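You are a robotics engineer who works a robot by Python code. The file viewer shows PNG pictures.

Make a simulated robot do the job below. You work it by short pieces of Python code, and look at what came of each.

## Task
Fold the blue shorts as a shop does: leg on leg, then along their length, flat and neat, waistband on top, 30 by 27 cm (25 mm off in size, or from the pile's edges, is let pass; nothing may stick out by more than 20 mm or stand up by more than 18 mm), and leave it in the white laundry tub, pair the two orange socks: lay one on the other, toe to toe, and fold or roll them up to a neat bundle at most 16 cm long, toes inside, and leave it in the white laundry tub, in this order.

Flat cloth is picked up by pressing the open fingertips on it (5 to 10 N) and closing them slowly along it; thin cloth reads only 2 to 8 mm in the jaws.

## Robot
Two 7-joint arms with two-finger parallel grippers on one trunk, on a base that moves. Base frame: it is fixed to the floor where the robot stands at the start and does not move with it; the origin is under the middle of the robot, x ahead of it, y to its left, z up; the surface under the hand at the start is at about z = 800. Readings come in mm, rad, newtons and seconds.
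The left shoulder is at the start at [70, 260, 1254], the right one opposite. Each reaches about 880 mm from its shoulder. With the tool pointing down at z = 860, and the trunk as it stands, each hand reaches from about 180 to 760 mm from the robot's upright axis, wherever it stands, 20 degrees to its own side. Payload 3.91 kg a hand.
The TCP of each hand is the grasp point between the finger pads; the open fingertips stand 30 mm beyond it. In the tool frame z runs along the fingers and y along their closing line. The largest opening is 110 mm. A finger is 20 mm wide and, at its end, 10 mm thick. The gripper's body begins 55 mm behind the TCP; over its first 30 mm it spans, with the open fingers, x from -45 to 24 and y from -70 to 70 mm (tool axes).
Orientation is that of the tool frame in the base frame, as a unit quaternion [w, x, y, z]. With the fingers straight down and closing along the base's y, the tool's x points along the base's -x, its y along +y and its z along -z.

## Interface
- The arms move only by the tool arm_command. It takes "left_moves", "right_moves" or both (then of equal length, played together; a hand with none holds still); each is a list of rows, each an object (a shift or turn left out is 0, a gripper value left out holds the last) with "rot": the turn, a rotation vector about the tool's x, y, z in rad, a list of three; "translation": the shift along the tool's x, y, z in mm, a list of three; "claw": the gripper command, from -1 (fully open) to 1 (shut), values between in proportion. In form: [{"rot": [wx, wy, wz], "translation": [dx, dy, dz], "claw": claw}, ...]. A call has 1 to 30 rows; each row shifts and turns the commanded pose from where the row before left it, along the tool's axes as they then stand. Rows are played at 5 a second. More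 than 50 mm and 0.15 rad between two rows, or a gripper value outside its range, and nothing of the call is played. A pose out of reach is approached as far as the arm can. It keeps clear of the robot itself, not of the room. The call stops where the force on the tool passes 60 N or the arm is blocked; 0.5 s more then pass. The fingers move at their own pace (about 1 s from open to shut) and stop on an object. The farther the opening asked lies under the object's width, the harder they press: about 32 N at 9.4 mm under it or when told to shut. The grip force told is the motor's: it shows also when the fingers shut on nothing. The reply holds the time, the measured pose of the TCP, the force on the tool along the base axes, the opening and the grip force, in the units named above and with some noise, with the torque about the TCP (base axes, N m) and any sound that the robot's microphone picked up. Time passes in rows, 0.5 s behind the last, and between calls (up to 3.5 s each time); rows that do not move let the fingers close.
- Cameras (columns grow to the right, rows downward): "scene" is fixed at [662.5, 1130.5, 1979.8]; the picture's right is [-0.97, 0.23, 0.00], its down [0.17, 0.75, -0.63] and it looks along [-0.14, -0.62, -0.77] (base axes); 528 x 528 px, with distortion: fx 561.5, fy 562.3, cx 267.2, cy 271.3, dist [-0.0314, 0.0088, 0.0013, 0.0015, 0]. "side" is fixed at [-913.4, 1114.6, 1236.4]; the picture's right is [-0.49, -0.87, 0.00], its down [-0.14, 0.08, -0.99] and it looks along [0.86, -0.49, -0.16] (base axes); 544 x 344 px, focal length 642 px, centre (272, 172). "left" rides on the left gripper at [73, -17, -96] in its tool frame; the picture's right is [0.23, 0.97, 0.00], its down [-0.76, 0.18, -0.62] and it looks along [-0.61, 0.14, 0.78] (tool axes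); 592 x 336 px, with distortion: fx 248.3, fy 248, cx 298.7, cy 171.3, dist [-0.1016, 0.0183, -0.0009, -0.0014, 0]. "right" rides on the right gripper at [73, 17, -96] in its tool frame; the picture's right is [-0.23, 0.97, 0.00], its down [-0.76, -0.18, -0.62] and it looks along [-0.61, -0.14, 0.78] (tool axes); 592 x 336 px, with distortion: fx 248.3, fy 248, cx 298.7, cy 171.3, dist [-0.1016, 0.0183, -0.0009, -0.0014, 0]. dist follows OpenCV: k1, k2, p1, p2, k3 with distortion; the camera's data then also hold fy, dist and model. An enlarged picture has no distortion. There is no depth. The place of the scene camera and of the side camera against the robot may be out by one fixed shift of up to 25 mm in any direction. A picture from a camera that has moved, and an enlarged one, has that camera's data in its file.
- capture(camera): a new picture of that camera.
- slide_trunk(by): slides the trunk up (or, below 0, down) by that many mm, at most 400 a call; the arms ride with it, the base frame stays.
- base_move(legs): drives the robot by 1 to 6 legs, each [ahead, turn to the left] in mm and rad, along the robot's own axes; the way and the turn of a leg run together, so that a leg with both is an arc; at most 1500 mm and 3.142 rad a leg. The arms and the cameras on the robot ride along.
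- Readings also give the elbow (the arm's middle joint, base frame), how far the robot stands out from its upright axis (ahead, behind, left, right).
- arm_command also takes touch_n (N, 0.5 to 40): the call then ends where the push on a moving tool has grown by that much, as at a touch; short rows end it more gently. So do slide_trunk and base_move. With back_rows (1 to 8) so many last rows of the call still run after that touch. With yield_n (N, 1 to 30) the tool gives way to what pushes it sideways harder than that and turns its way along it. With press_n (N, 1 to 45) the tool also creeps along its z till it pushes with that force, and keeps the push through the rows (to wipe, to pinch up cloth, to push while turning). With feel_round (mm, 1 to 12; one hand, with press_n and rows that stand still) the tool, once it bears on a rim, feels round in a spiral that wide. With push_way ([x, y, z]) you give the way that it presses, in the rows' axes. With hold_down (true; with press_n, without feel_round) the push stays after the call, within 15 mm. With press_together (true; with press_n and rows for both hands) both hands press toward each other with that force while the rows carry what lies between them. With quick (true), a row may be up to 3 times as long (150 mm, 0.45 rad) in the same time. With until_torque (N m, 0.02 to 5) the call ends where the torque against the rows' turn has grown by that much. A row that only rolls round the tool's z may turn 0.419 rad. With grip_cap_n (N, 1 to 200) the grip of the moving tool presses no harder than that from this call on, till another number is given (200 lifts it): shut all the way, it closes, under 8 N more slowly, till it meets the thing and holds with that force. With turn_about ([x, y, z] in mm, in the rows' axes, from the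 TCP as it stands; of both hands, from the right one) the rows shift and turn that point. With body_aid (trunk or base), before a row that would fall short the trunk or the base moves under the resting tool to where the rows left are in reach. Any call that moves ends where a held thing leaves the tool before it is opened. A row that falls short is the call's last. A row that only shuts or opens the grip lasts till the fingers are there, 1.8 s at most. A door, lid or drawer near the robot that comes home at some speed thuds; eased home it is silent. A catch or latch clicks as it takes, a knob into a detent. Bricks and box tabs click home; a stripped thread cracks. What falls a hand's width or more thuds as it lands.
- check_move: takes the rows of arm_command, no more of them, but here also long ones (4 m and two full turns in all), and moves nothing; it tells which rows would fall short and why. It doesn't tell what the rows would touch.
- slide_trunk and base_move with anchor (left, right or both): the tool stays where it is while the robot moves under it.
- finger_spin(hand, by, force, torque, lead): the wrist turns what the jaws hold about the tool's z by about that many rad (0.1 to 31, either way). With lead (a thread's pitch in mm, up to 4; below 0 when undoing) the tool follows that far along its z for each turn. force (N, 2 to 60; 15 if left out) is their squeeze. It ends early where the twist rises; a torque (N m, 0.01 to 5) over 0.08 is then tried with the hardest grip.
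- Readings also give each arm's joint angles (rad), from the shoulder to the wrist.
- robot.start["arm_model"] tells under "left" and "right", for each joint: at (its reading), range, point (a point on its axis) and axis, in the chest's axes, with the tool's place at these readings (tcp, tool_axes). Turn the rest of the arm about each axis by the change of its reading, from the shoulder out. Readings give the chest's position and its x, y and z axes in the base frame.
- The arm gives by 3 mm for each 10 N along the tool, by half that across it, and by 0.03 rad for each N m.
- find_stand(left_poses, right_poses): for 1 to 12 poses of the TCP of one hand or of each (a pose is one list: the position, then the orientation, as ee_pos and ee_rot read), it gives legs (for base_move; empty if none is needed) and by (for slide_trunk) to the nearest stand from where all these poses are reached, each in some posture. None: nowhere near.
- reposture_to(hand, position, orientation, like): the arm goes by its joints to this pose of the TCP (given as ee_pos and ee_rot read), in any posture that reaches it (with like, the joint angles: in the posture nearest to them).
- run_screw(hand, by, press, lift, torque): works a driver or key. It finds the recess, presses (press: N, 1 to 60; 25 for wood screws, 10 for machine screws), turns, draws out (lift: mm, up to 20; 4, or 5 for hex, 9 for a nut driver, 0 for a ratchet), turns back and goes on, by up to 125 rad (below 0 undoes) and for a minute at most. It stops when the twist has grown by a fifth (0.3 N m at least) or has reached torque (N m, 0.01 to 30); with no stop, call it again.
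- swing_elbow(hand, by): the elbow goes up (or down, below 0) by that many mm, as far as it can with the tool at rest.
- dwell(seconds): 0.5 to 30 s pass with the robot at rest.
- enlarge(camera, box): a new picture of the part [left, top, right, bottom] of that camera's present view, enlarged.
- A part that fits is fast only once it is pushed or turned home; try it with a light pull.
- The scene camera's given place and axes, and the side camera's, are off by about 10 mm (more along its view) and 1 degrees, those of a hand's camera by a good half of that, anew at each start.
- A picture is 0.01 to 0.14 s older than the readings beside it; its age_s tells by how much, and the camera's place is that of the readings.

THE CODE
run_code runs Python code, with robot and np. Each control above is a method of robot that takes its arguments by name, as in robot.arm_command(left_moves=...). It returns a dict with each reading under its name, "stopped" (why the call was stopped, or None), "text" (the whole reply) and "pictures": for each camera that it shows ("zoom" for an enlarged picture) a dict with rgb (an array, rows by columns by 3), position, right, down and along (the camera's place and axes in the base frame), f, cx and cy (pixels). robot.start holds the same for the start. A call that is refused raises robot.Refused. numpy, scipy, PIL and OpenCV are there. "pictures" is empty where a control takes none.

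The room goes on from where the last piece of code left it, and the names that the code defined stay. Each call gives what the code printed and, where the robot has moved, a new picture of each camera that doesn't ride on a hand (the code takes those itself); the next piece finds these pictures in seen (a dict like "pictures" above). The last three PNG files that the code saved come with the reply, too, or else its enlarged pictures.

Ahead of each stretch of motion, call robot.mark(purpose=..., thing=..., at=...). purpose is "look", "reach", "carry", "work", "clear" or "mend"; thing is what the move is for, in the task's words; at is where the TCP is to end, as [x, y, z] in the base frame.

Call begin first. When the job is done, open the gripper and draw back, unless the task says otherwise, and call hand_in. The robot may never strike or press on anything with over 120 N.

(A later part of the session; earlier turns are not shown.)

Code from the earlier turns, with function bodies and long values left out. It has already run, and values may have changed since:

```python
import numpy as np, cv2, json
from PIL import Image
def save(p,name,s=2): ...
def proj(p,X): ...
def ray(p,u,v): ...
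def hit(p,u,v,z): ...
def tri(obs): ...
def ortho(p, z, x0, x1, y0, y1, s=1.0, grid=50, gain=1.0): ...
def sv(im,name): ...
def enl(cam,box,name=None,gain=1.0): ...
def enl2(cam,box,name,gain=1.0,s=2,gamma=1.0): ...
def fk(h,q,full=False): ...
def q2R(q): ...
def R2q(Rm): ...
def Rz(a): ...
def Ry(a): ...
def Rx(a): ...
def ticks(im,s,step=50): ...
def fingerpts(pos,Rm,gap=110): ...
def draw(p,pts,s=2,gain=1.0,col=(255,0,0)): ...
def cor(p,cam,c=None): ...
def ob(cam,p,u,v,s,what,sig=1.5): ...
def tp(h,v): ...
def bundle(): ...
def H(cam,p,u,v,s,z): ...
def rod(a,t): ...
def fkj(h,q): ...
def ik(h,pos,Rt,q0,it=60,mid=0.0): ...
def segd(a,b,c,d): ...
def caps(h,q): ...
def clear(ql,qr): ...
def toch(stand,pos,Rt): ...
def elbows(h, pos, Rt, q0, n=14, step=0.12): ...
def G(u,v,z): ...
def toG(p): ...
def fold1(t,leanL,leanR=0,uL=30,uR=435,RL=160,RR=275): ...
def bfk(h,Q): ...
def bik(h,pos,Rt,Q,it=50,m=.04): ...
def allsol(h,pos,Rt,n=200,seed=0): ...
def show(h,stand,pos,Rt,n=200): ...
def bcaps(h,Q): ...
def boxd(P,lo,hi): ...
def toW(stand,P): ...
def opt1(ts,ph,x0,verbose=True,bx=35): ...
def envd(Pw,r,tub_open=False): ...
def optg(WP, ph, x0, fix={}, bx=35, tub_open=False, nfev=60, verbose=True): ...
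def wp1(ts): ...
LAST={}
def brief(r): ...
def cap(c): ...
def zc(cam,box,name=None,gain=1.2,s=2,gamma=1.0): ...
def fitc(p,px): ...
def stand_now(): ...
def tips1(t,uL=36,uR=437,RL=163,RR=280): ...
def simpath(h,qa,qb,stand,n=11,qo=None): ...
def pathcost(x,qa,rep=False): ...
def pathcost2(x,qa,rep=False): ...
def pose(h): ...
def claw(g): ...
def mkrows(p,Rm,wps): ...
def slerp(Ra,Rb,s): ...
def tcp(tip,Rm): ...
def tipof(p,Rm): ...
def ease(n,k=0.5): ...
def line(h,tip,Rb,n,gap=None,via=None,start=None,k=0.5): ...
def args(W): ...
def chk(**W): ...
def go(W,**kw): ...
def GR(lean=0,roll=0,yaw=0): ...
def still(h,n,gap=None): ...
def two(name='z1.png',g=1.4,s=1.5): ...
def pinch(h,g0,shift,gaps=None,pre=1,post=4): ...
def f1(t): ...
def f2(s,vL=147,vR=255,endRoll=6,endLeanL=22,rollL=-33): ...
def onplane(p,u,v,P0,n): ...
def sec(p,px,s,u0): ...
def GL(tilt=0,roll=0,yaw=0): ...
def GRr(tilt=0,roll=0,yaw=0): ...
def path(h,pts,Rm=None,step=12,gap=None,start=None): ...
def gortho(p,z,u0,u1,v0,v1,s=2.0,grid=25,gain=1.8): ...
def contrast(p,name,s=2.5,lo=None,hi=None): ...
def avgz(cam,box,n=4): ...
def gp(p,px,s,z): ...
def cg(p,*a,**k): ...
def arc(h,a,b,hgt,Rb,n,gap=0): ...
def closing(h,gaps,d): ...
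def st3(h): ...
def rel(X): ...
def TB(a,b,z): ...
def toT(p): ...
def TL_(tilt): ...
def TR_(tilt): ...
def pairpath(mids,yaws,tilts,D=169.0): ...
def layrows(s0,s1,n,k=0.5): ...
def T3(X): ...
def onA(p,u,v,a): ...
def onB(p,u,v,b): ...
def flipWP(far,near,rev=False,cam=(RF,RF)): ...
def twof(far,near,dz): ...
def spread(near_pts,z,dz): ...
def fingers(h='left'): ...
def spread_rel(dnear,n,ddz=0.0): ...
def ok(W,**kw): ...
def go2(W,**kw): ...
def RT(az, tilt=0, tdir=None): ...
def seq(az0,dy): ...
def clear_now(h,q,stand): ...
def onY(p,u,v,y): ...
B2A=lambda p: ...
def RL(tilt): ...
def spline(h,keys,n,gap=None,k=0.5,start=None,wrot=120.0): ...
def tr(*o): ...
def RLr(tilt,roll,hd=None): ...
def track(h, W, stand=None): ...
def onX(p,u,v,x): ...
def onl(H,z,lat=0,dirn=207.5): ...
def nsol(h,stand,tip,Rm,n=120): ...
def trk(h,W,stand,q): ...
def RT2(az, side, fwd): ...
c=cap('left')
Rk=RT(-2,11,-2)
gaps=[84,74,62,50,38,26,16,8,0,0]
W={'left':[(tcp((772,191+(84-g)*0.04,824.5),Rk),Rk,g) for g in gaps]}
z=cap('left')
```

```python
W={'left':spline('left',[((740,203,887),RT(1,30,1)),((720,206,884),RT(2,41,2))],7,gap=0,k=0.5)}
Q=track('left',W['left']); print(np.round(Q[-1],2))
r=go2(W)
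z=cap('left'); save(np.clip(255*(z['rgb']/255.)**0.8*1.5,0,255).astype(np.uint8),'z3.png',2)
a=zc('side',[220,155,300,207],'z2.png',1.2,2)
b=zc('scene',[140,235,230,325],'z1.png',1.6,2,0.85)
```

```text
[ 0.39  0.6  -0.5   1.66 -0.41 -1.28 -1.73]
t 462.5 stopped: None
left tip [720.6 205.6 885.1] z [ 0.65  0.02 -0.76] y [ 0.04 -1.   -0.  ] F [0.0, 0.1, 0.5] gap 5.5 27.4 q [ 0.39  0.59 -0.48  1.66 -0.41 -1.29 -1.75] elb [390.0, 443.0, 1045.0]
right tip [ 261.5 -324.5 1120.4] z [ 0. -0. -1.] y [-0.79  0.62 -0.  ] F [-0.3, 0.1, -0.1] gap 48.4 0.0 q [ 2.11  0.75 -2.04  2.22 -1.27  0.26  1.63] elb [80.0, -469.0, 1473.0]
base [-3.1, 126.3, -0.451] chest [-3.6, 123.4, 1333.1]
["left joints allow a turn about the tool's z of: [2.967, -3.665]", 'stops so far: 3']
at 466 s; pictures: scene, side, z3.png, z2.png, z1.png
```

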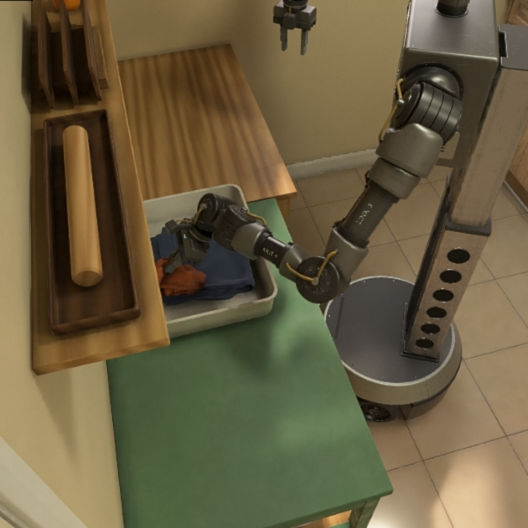

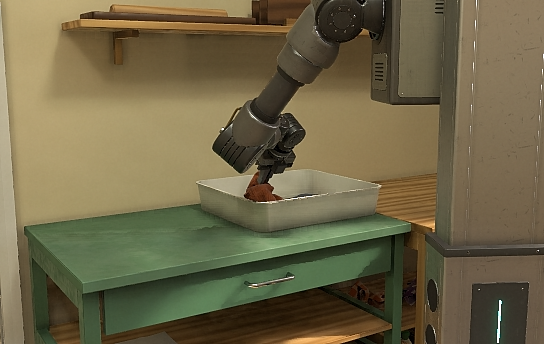

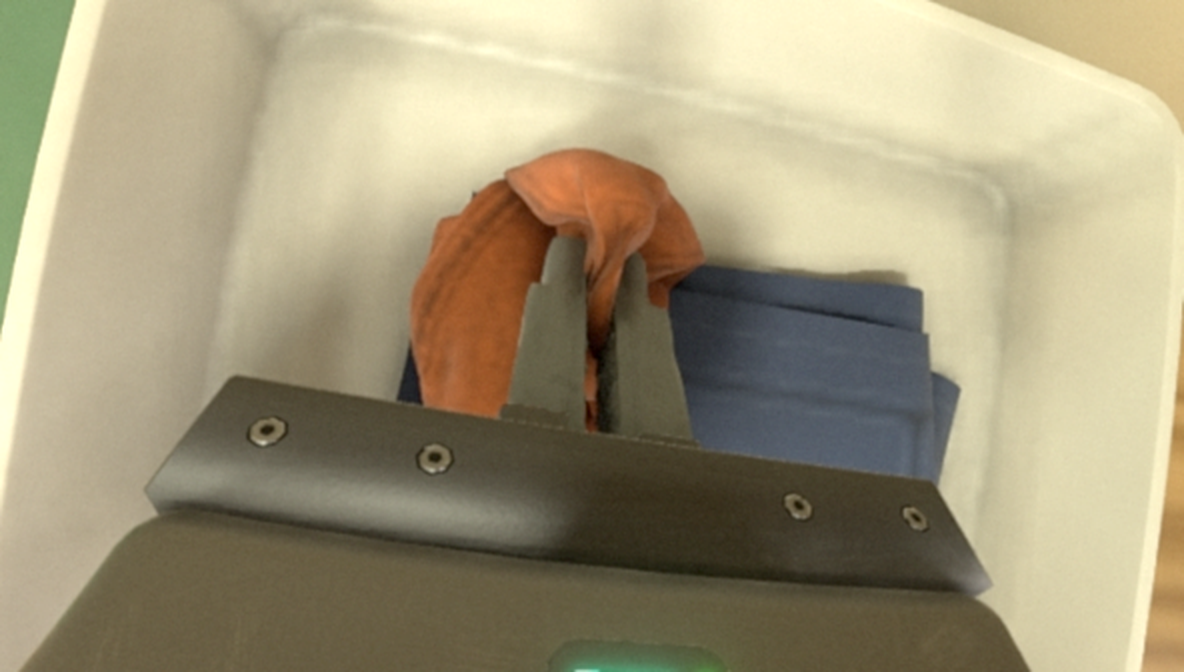

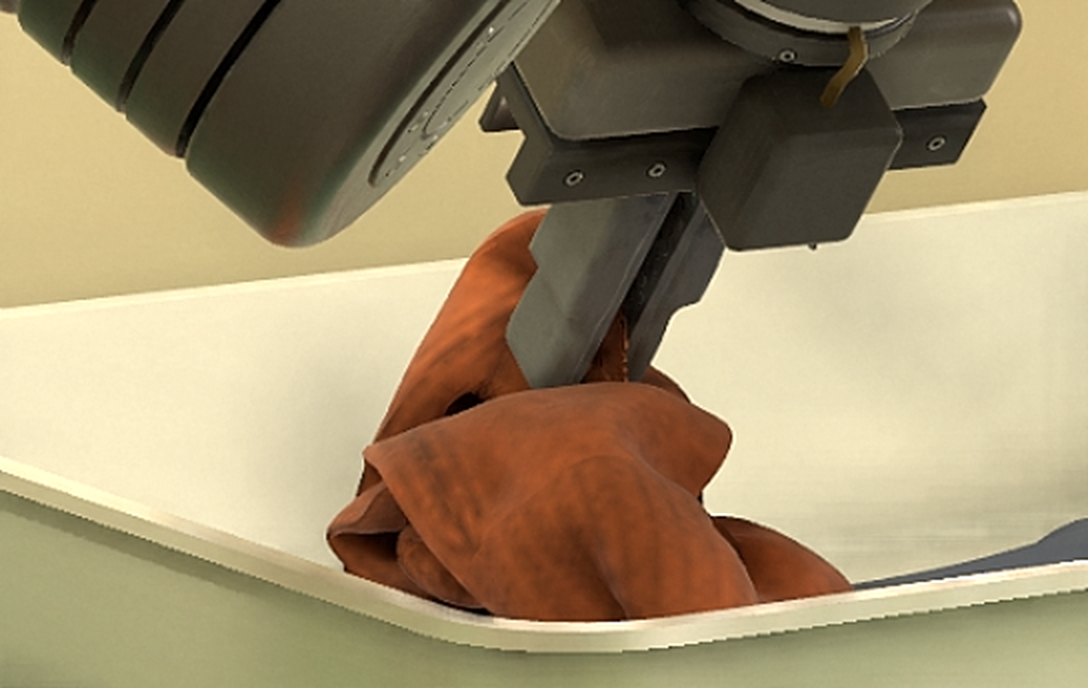

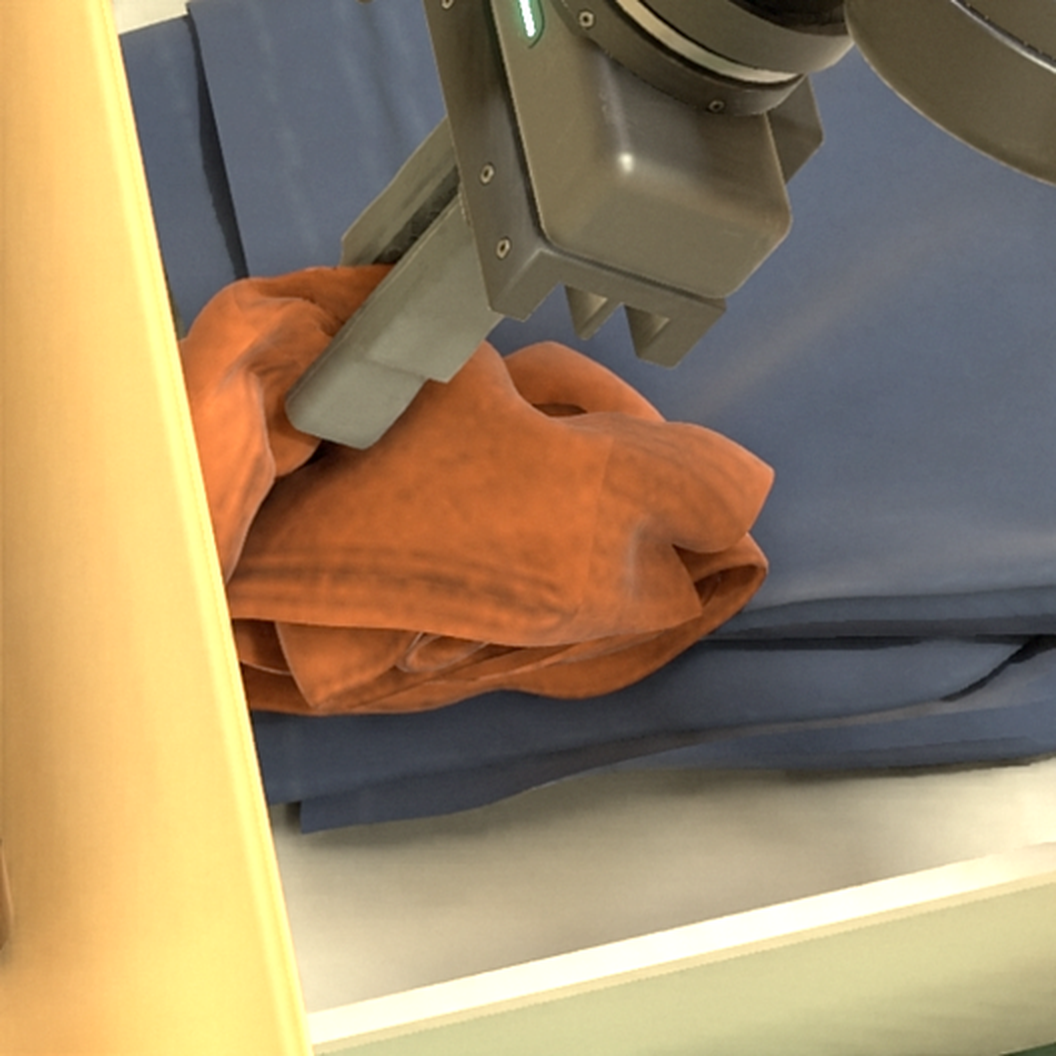

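```python
Rz_=RT(2,44,2)
W1=line('left',(704,207,872),Rz_,5,gap=0,k=0.4)
p_,R_,_=W1[-1]
W={'left':W1+[(p_,R_,g) for g in (12,19,26,34,42)]}
r=go2(W)
z=cap('left'); save(np.clip(255*(z['rgb']/255.)**0.8*1.5,0,255).astype(np.uint8),'z3.png',2)
a=zc('side',[220,155,300,207],'z2.png',1.2,2)
b=zc('scene',[140,235,230,325],'z1.png',1.6,2,0.85)
```

```text
t 468.9 stopped: None
left tip [704.  206.3 872.1] z [ 0.69  0.02 -0.72] y [ 0.04 -1.    0.  ] F [0.1, 0.0, 0.6] gap 41.7 0.1 q [ 0.41  0.69 -0.72  1.7  -0.2  -1.26 -1.71] elb [397.0, 468.0, 1062.0]
right tip [ 261.5 -324.8 1120.3] z [ 0. -0. -1.] y [-0.79  0.62 -0.  ] F [-0.4, -0.3, 0.0] gap 48.4 0.1 q [ 2.11  0.75 -2.04  2.22 -1.27  0.26  1.63] elb [80.0, -469.0, 1473.0]
base [-3.1, 126.3, -0.451] chest [-3.5, 123.1, 1333.1]
["left joints allow a turn about the tool's z of: [2.967, -3.491]", 'stops so far: 3']
at 472 s; pictures: scene, side, z3.png, z2.png, z1.png
```

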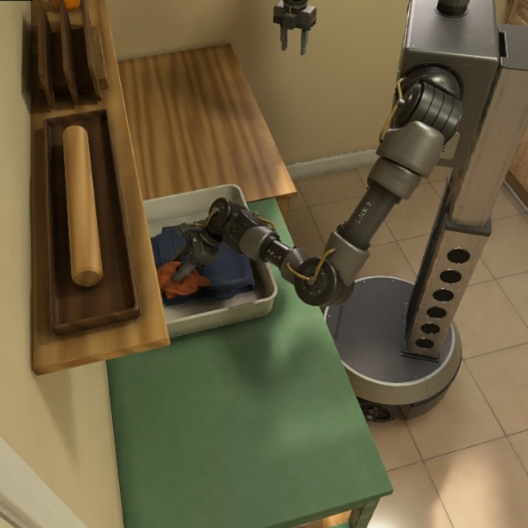

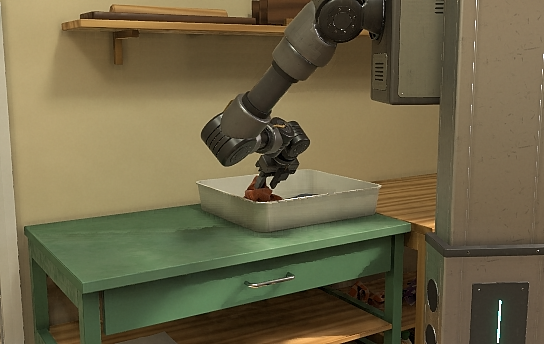

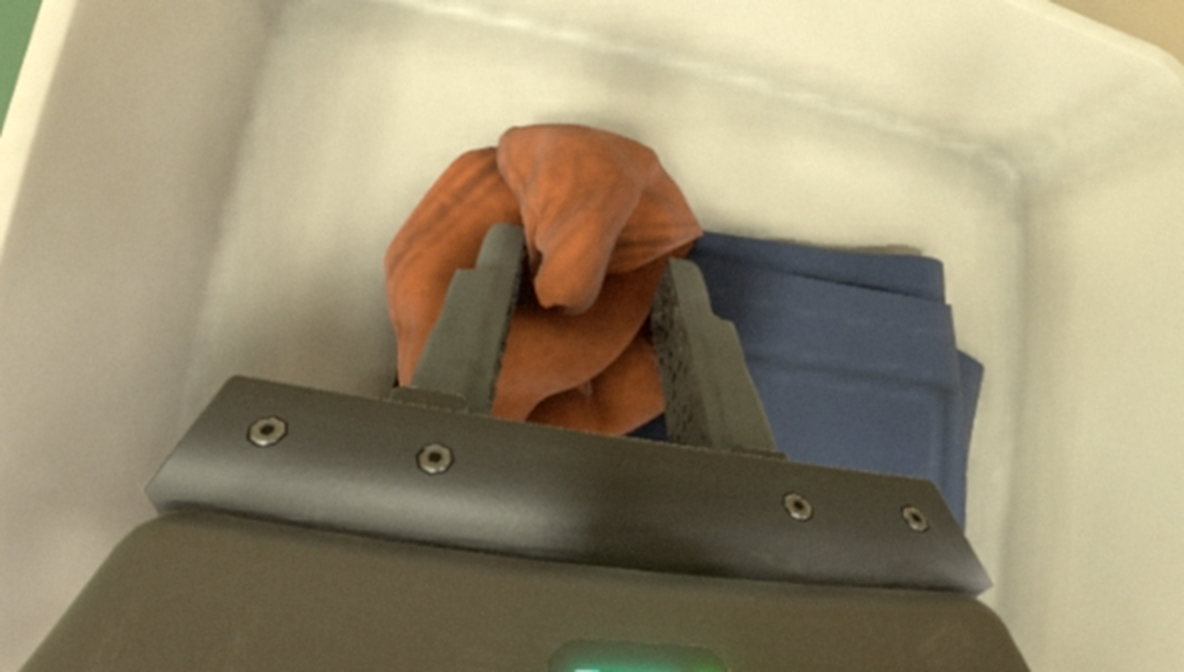

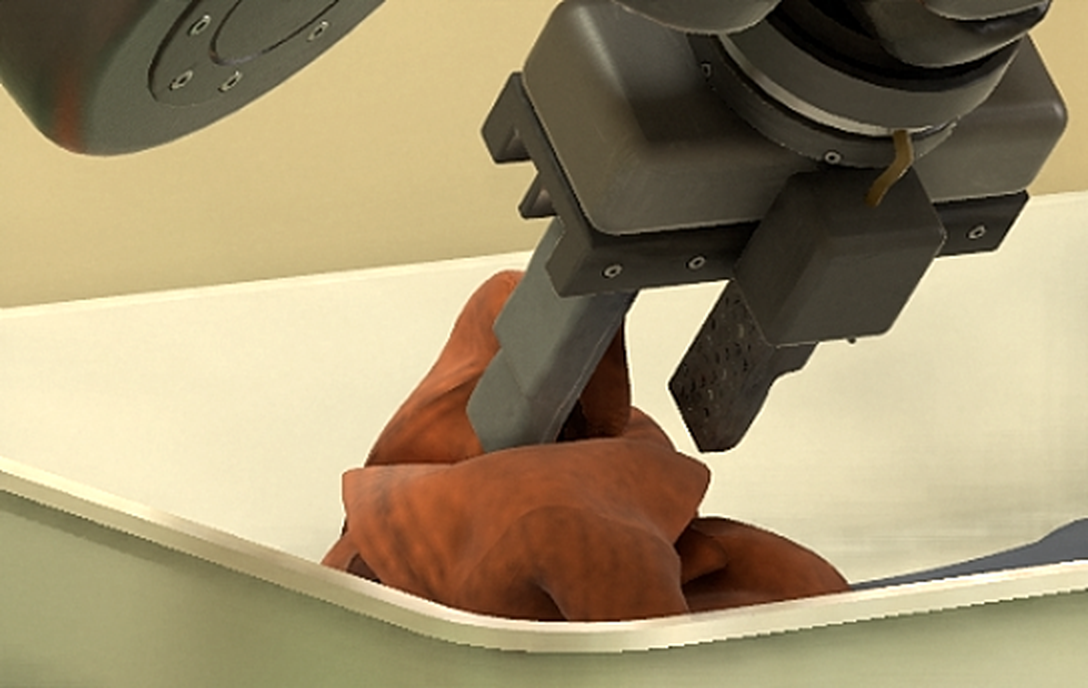

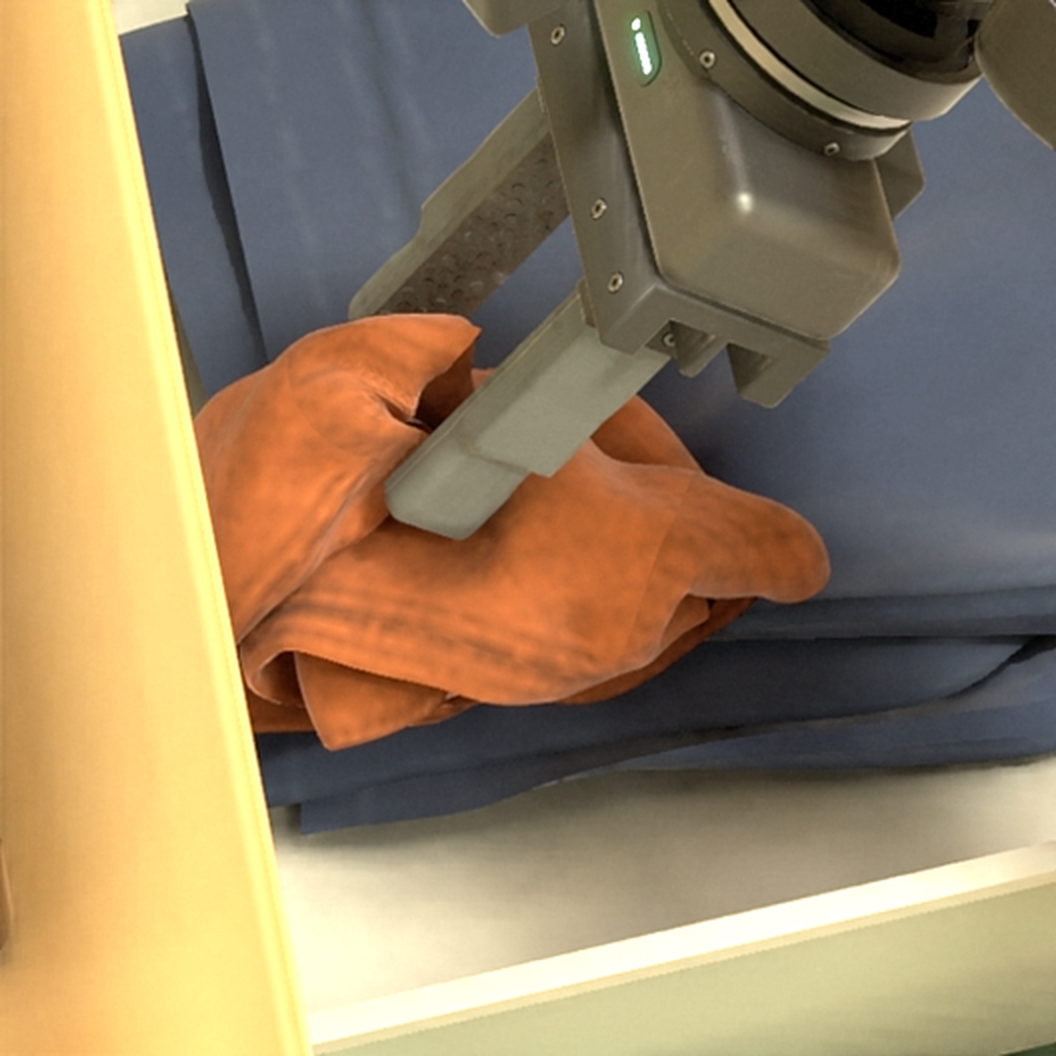

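```python
W={'left':spline('left',[((696,205,893),RT(2,40,2)),((704,207,925),RT(2,26,2)),((735,210,935),RT(2,12,2))],10,gap=50,k=0.5)}
r=go2(W)
c=cap('left'); save(np.clip(255*(c['rgb']/255.)**0.8*1.5,0,255).astype(np.uint8),'z3.png',2)
a=zc('side',[220,155,300,207],'z2.png',1.2,2)
b=zc('scene',[140,235,230,325],'z1.png',1.6,2,0.85)
```

```text
t 474.7 stopped: None
left tip [735.7 210.  935.3] z [ 0.2   0.01 -0.98] y [ 0.03 -1.   -0.  ] F [-0.5, -0.1, 0.4] gap 49.5 0.0 q [ 0.66  0.09  0.43  1.35 -0.8  -1.87 -2.32] elb [419.0, 259.0, 1054.0]
right tip [ 261.5 -324.9 1120.3] z [ 0. -0. -1.] y [-0.79  0.62 -0.  ] F [0.2, -0.3, -0.1] gap 48.4 0.0 q [ 2.11  0.75 -2.04  2.22 -1.27  0.26  1.63] elb [80.0, -469.0, 1473.0]
base [-3.1, 126.3, -0.451] chest [-3.5, 122.9, 1333.1]
["left joints allow a turn about the tool's z of: [1.047, -2.269]", 'stops so far: 3']
at 475 s; pictures: scene, side, z3.png, z2.png, z1.png
```

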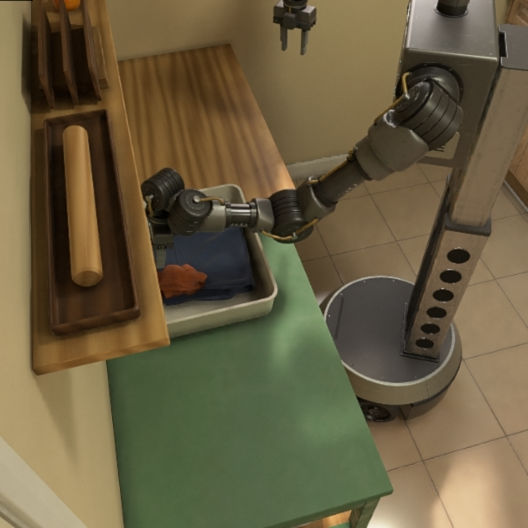

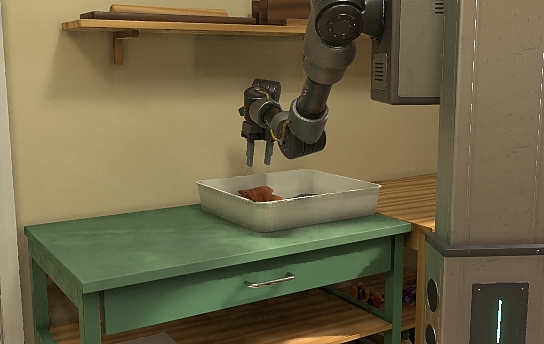

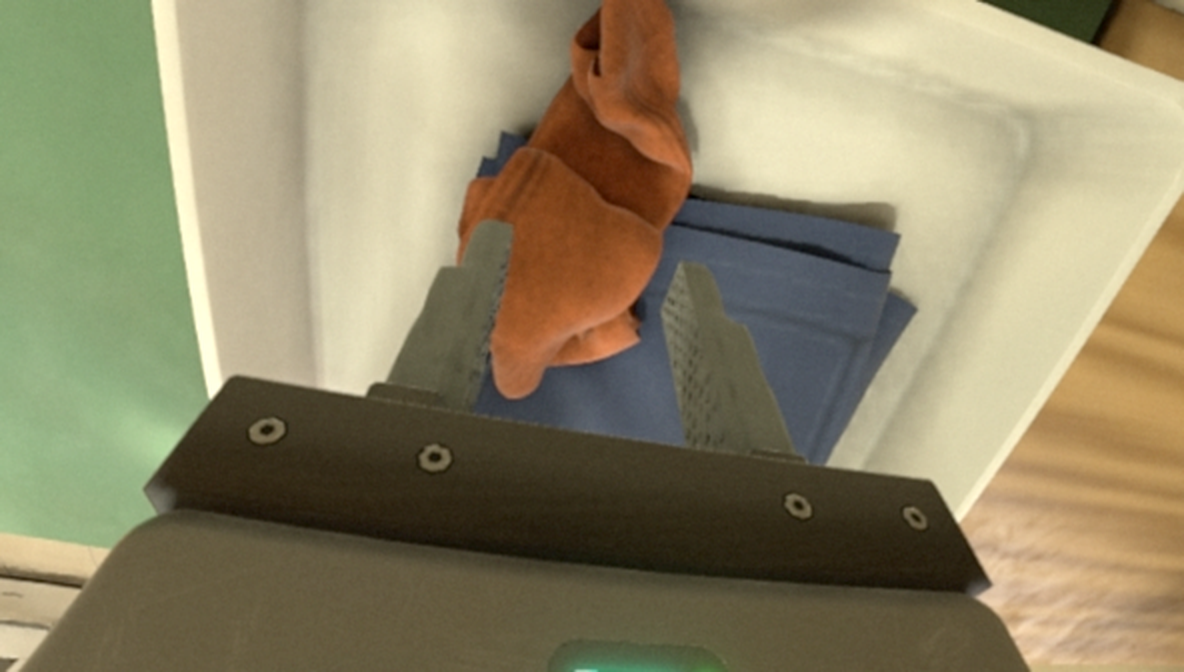

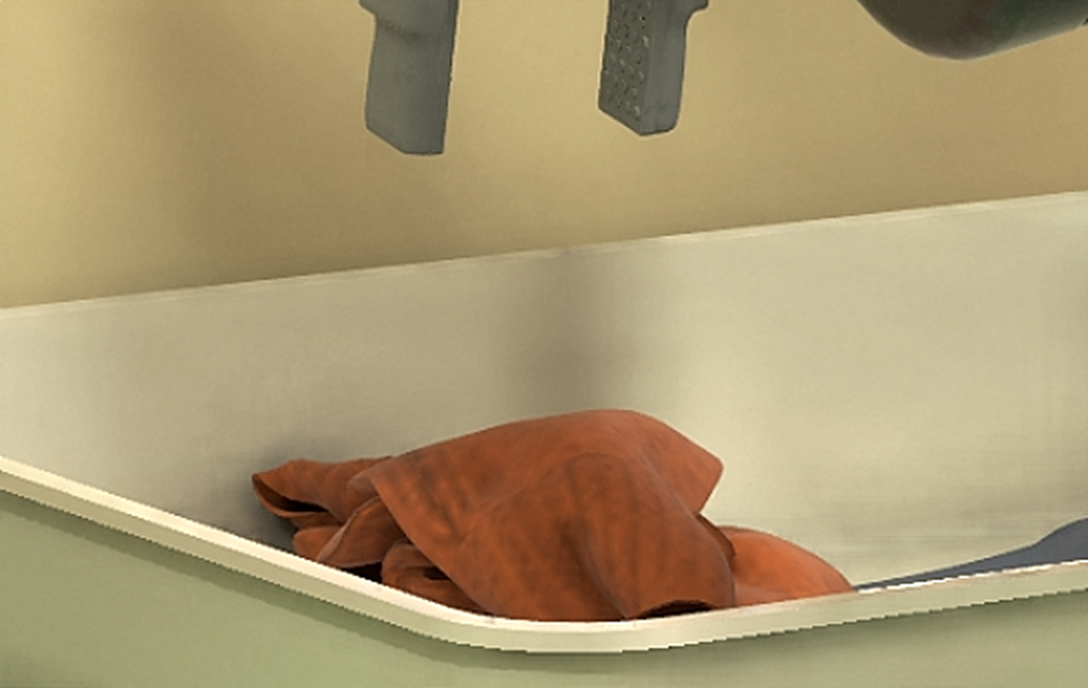

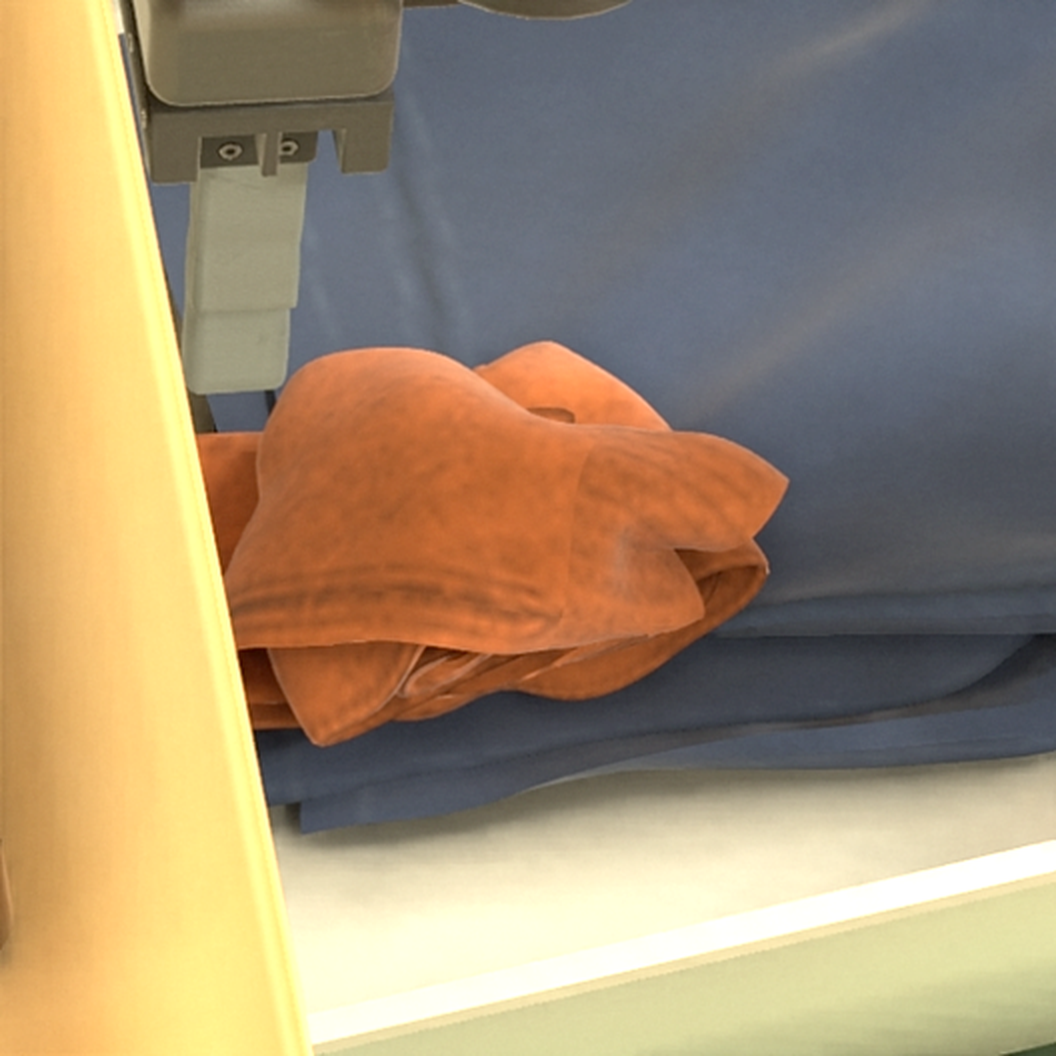

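```python
robot.mark(purpose='look',thing='outer cuff of the sock bundle, hidden under the shelf',at=[775,198,930])
c1=c
W={'left':line('left',(790,198,905),RT(2,28,2),6,gap=70,k=0.5)}
r=go2(W)
c=cap('left'); save(np.clip(255*(c['rgb']/255.)**0.8*1.5,0,255).astype(np.uint8),'z3.png',2)
a=zc('side',[225,178,273,208],'z2.png',1.3,2)
z=zc('left',[210,20,400,140],'z1.png',1.5,2,0.8)
```

```text
t 476.4 stopped: None
left tip [790.9 198.  904.4] z [ 0.46  0.01 -0.89] y [ 0.03 -1.    0.  ] F [-0.5, 0.1, 0.1] gap 69.4 0.0 q [ 0.6   0.32 -0.03  1.27 -0.64 -1.39 -2.09] elb [429.0, 336.0, 1054.0]
right tip [ 261.6 -324.8 1120.3] z [ 0. -0. -1.] y [-0.79  0.62 -0.  ] F [-0.1, -0.2, 0.1] gap 48.4 0.0 q [ 2.11  0.75 -2.04  2.22 -1.27  0.26  1.63] elb [80.0, -469.0, 1473.0]
base [-3.1, 126.3, -0.451] chest [-3.4, 123.0, 1333.1]
["left joints allow a turn about the tool's z of: [2.793, -6.283]", 'stops so far: 3']
at 476 s; pictures: scene, side, z3.png, z2.png, z1.png
```

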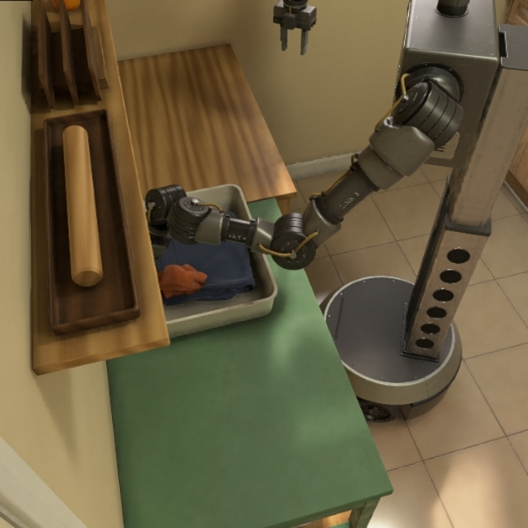

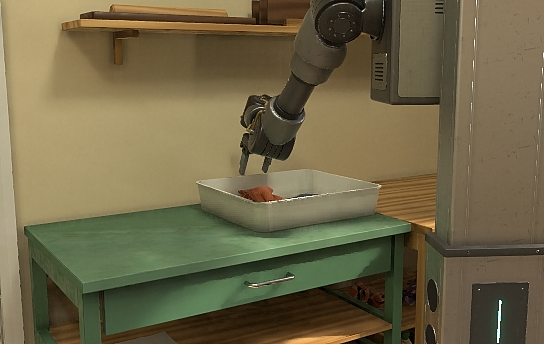

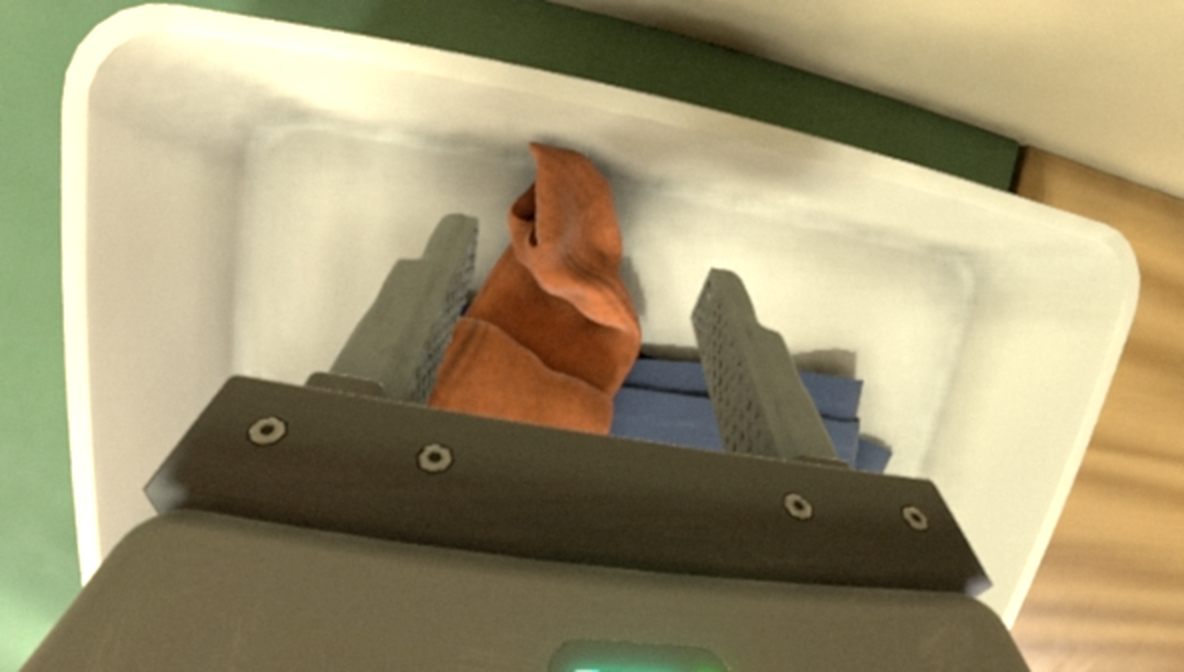

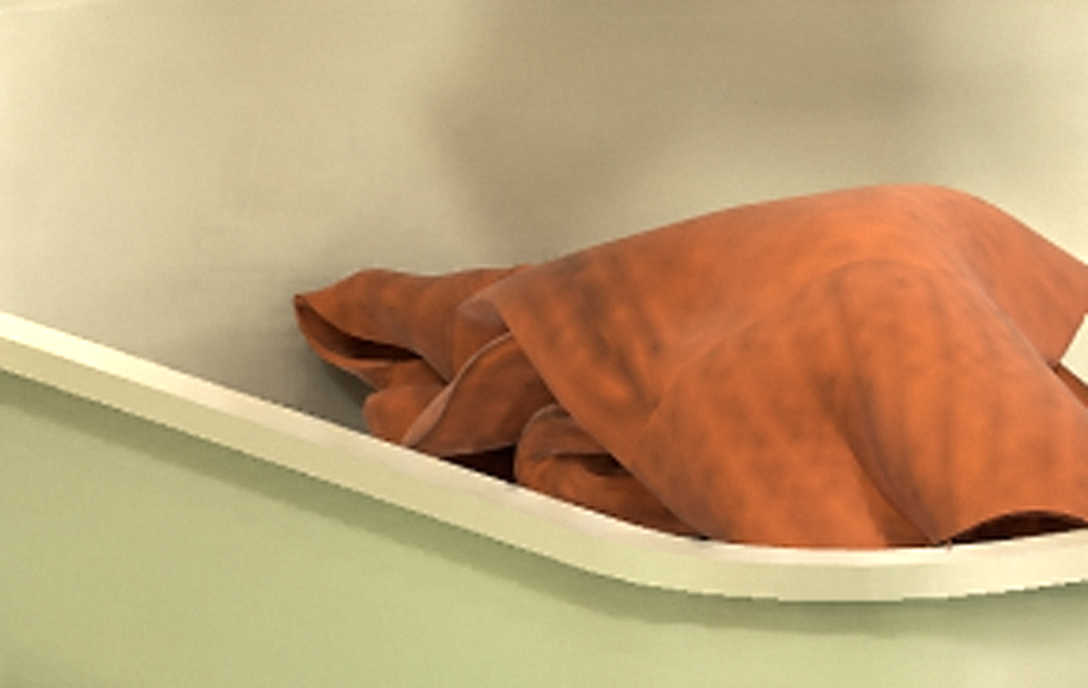

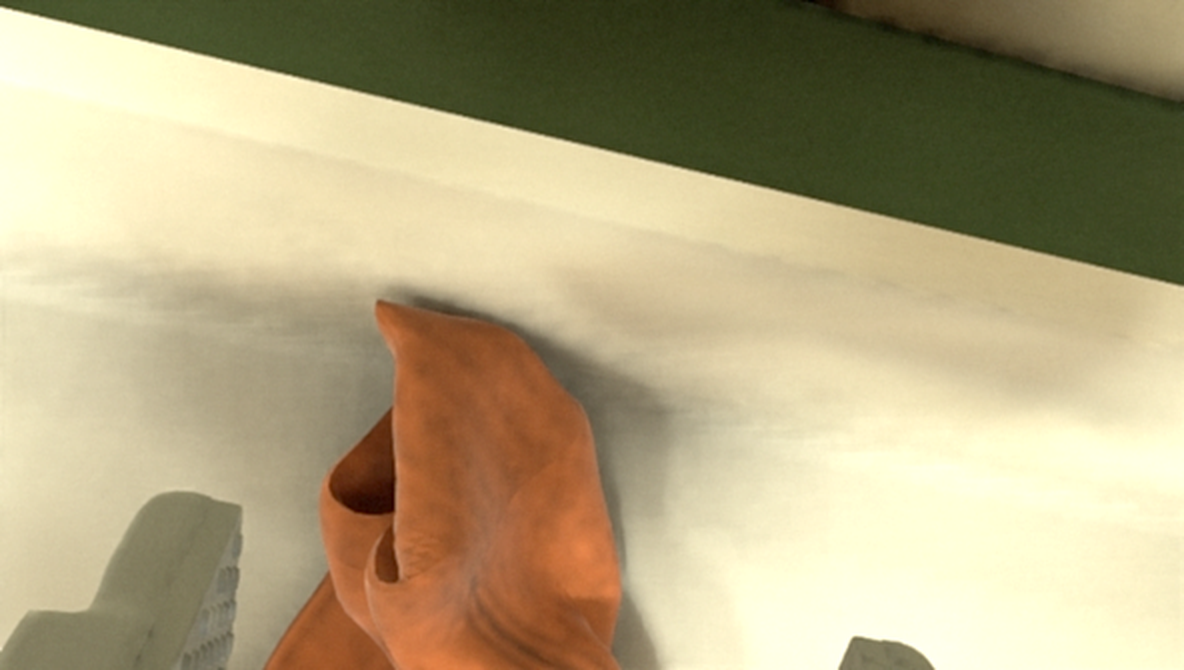

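```python
z=zc('left',[205,62,405,212],'z1.png',1.5,2,0.8)
for name,u0,u1 in (('cuff tip',(531,144),(604,-2)),('small loop',(534,243),(593,72)),('big loop',(511,215),(574,42)),('right corner',(640,340),(692,175)),('B outer corner',(462,317),(528,147)),('B inner',(612,395),(661,232))):
    print(name,tr((c,*u0),(c1,*u1)))
print('tip',tr((c,531,144),(a,295,297)))
im=ortho(c,815,720,860,120,280,5.0,20,1.6); Image.fromarray(im).save('z2.png')
im=ortho(c1,840,590,860,120,300,3.6,20,1.7); Image.fromarray(im).save('z3.png')
```

```text
cuff tip (array([815., 225., 903.]), [5.5, 5.5])
small loop (array([793., 219., 800.]), [0.9, 0.9])
big loop (array([803., 232., 812.]), [0.5, 0.5])
right corner (array([759., 159., 822.]), [0.8, 0.8])
B outer corner (array([752., 242., 828.]), [0.2, 0.2])
B inner (array([722., 160., 796.]), [0.3, 0.3])
tip (array([831., 227., 841.]), [1.0, 1.0])
at 476 s; pictures: z1.png, z2.png, z3.png
```

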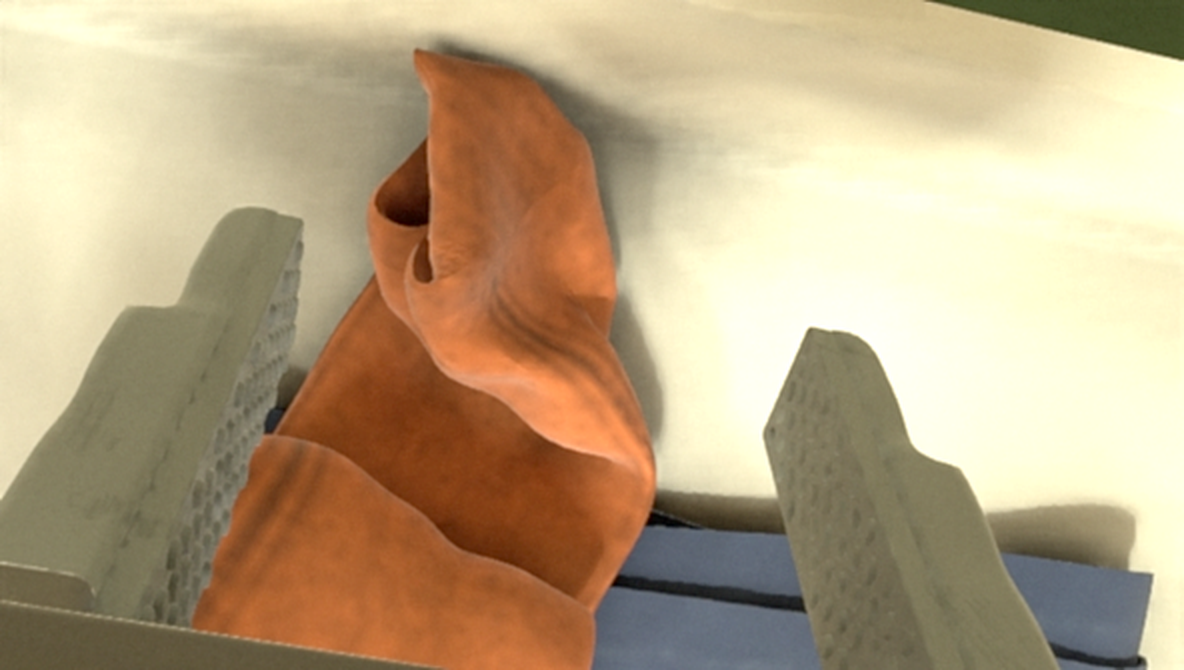

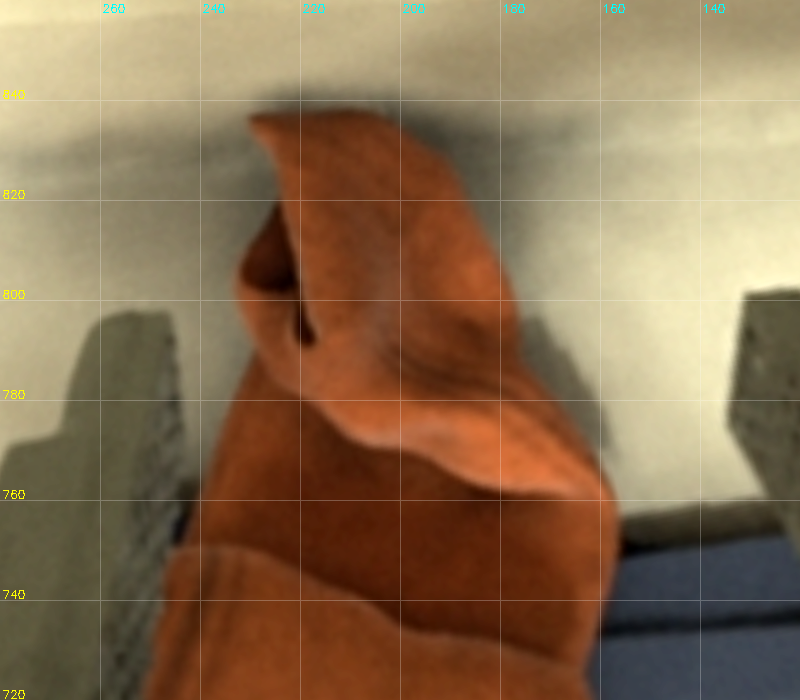

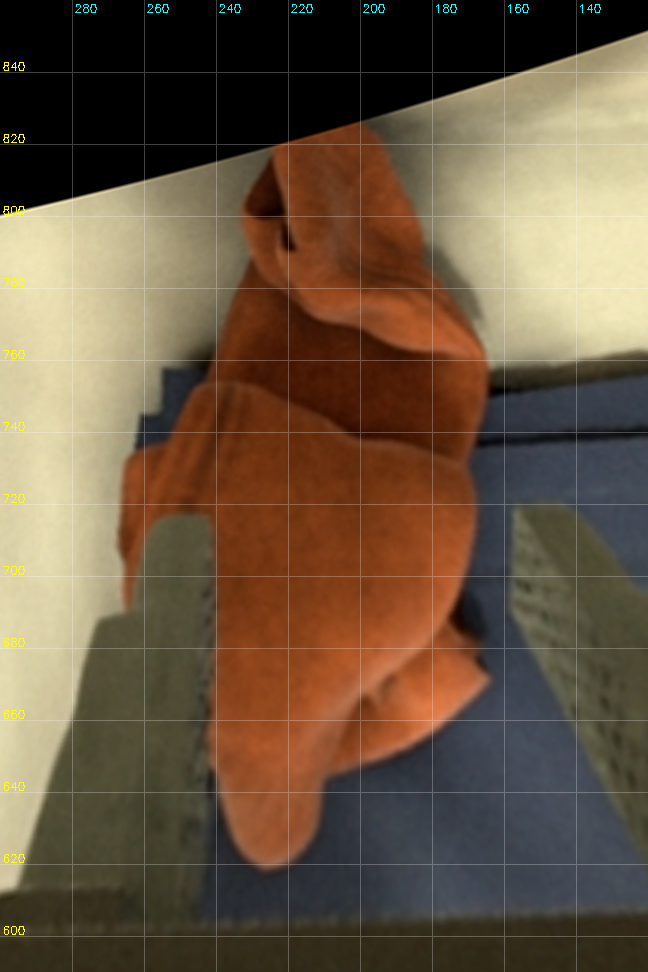

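```python
b=zc('scene',[140,235,230,325])
a=zc('side',[220,155,300,207])
print('outer corner',hit(b,768/2,570/2,833),'inner corner',tr((b,552,342),(c1,639,341)))
print('B cuff tip',tr((b,788,482),(c1,518,397)), 'B cuff outer',hit(b,703/2,620/2,842))
print('top',tr((b,400,350),(a,615,410)))
st=stand_now()
Rp=RT(105)
keys=[((720,204,925),RT(40,18,5)),((660,208,912),RT(95,6,10)),((649,208,880),Rp),((649,208,832),Rp)]
W={'left':spline('left',keys,22,gap=68,k=0.4)}
chk(**W); Q=track('left',W['left']); print(np.round(Q[[7,14,-1]],2))
W2={'left':W['left'][-1:]+spline('left',[((680,212,900),RT2(102,0,15)),((715,212,985),RT2(96,0,35)),((735,212,1048),RT2(92,0,45))],10,start=W['left'][-1][:2])}
o=trk('left',W2['left'],st,Q[-1])
for q,e,el in o[::2]: print(np.round(q,2),round(e,1),np.round(el),clear_now('left',q,st)[0].min())
```

```text
outer corner [631.22134611 232.55216172 833.        ] inner corner (array([670., 163., 840.]), [0.9, 0.9])
B cuff tip (array([624., 220., 846.]), [0.7, 0.7]) B cuff outer [647.2893322  250.11446588 842.        ]
top (array([702., 196., 878.]), [4.9, 4.9])
left_moves 22 max step 14.0 0.141
every row is in reach
[[ 0.51  0.12  0.23  1.54 -0.47 -1.78 -1.79]
 [ 0.44  0.12  0.13  1.62 -0.   -1.97 -1.23]
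 [ 0.42  0.08  0.18  1.41  0.   -1.83 -1.06]]
[ 0.42  0.08  0.18  1.41  0.   -1.83 -1.06] 0.0 [ 351.  283. 1002.] 165.0
[ 0.41  0.12  0.12  1.52 -0.01 -1.83 -1.03] 0.0 [ 352.  295. 1001.] 164.0
[ 0.4   0.18  0.03  1.66 -0.02 -1.81 -0.98] 0.0 [ 357.  317. 1002.] 156.0
[ 0.39  0.28 -0.07  1.8  -0.05 -1.73 -0.92] 0.0 [ 366.  347. 1008.] 143.0
[ 0.41  0.34 -0.11  1.89 -0.07 -1.68 -0.9 ] 0.0 [ 378.  367. 1017.] 131.0
[ 0.43  0.37 -0.11  1.94 -0.09 -1.66 -0.92] 0.0 [ 388.  373. 1024.] 107.0
at 476 s; pictures: scene, side, 791_zoom.png, 792_zoom.png
```

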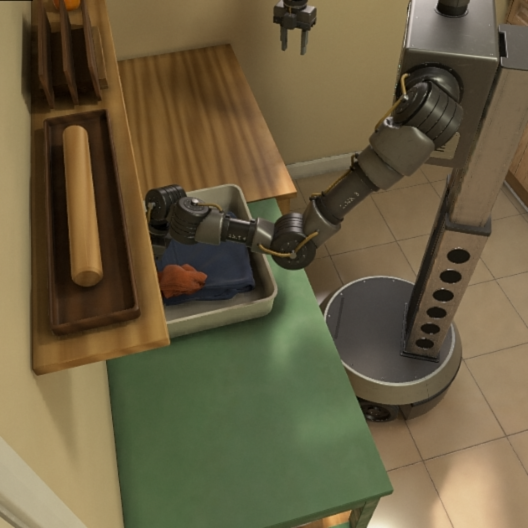

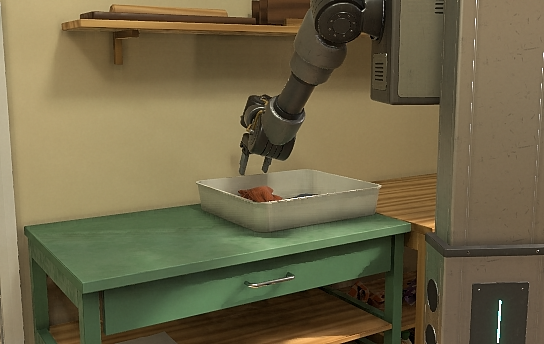

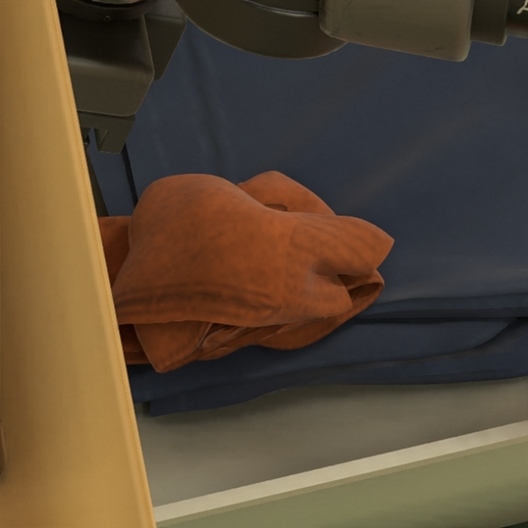

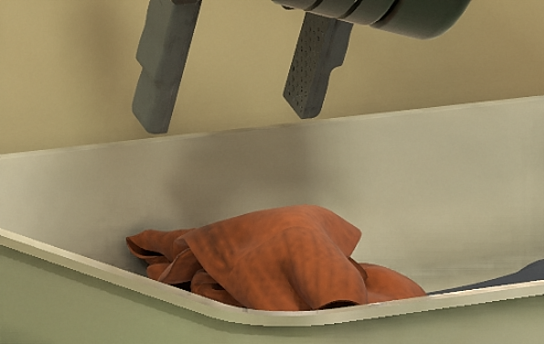

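```python
print(brief(LAST) if LAST else None)
```

```text
t 476.4 stopped: None
left tip [790.9 198.  904.4] z [ 0.46  0.01 -0.89] y [ 0.03 -1.    0.  ] F [-0.5, 0.1, 0.1] gap 69.4 0.0 q [ 0.6   0.32 -0.03  1.27 -0.64 -1.39 -2.09] elb [429.0, 336.0, 1054.0]
right tip [ 261.6 -324.8 1120.3] z [ 0. -0. -1.] y [-0.79  0.62 -0.  ] F [-0.1, -0.2, 0.1] gap 48.4 0.0 q [ 2.11  0.75 -2.04  2.22 -1.27  0.26  1.63] elb [80.0, -469.0, 1473.0]
base [-3.1, 126.3, -0.451] chest [-3.4, 123.0, 1333.1]
{'stopped': None, 't': 476.4, 'left_ee_pos': [777.0, 197.6, 931.0], 'left_ee_rot': [-0.003, 0.971, 0.017, 0.238], 'left_force': [-0.5, 0.1, 0.1], 'left_ft_torque': [-0.01, -0.06, 0.0], 'left_finger_gap': 69.4, 'left_finger_force': 0.0, 'left_joint angles': [0.6, 0.321, -0.033, 1.267, -0.642, -1.391, -2.093], 'left_elbow': [429.0, 336.0, 1054.0], 'right_ee_pos': [261.5, -324.7, 1150.3], 'right_ee_rot': [0.001, -0.438, 0.899, -0.002], 'right_force': [-0.1, -0.2, 0.1], 'right_ft_torque': [0.04, -0.02, 0.01], 'right_finger_gap': 48.4, 'right_finger_force': 0.0, 'right_joint angles': [2.112, 0.75, -2.039, 2.218, -1.272, 0.257, 1.632], 'right_elbow': [80.0, -469.0, 1473.0], 'trunk travel left (down, up)': [-844.0, 96.0], 'robot x, y, heading': [-3.1, 126.3, -0.451], 'stands out': [710.0, 280.0, 460.0, 580.0], 'chest position': [-3.4, 123.0, 1333.1], 'chest axes': [[0.9022, -0.4313, -0.0002], [0.4313, 0.9022, -0.0001], [0.0002, 0.0, 1.0]], 'stops so far': 3, 'stopped in leg 2': "the robot was blocked (the scanner: something stands in the base's way); the commanded pose is now the measured one", 'stopped in leg 1': "the robot was blocked (the scanner: something stands in the base's way); the commanded pose is now the measured one", "left joints allow a turn about the tool's z of": [2.793, -6.283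], "right joints allow a turn about the tool's z of": [1.222, -4.538], 'left_mean force': [-0.09, 0.13, 0.57], 'right_mean force': [-0.2, -0.26, -0.02], 'cut short': 'leg 1', 'left hand out of reach, approached as far as the arm can': 'row 12 (row 12: joint 5, 6 at its end (1 is at the shoulder); short by 18.0 mm and 0.07 rad)'}
at 476 s; pictures: none, as the robot has not moved
```

```python
ps=zc('scene',[140,235,230,325],'z1.png',1.6,2,.85)
pd=zc('side',[220,155,300,207],'z2.png',1.3,2,.9)
c=cap('left'); save(np.clip(255*(c['rgb']/255.)**0.8*1.5,0,255).astype(np.uint8),'z3.png',2)
```

```text
at 476 s; pictures: z1.png, z2.png, z3.png
```

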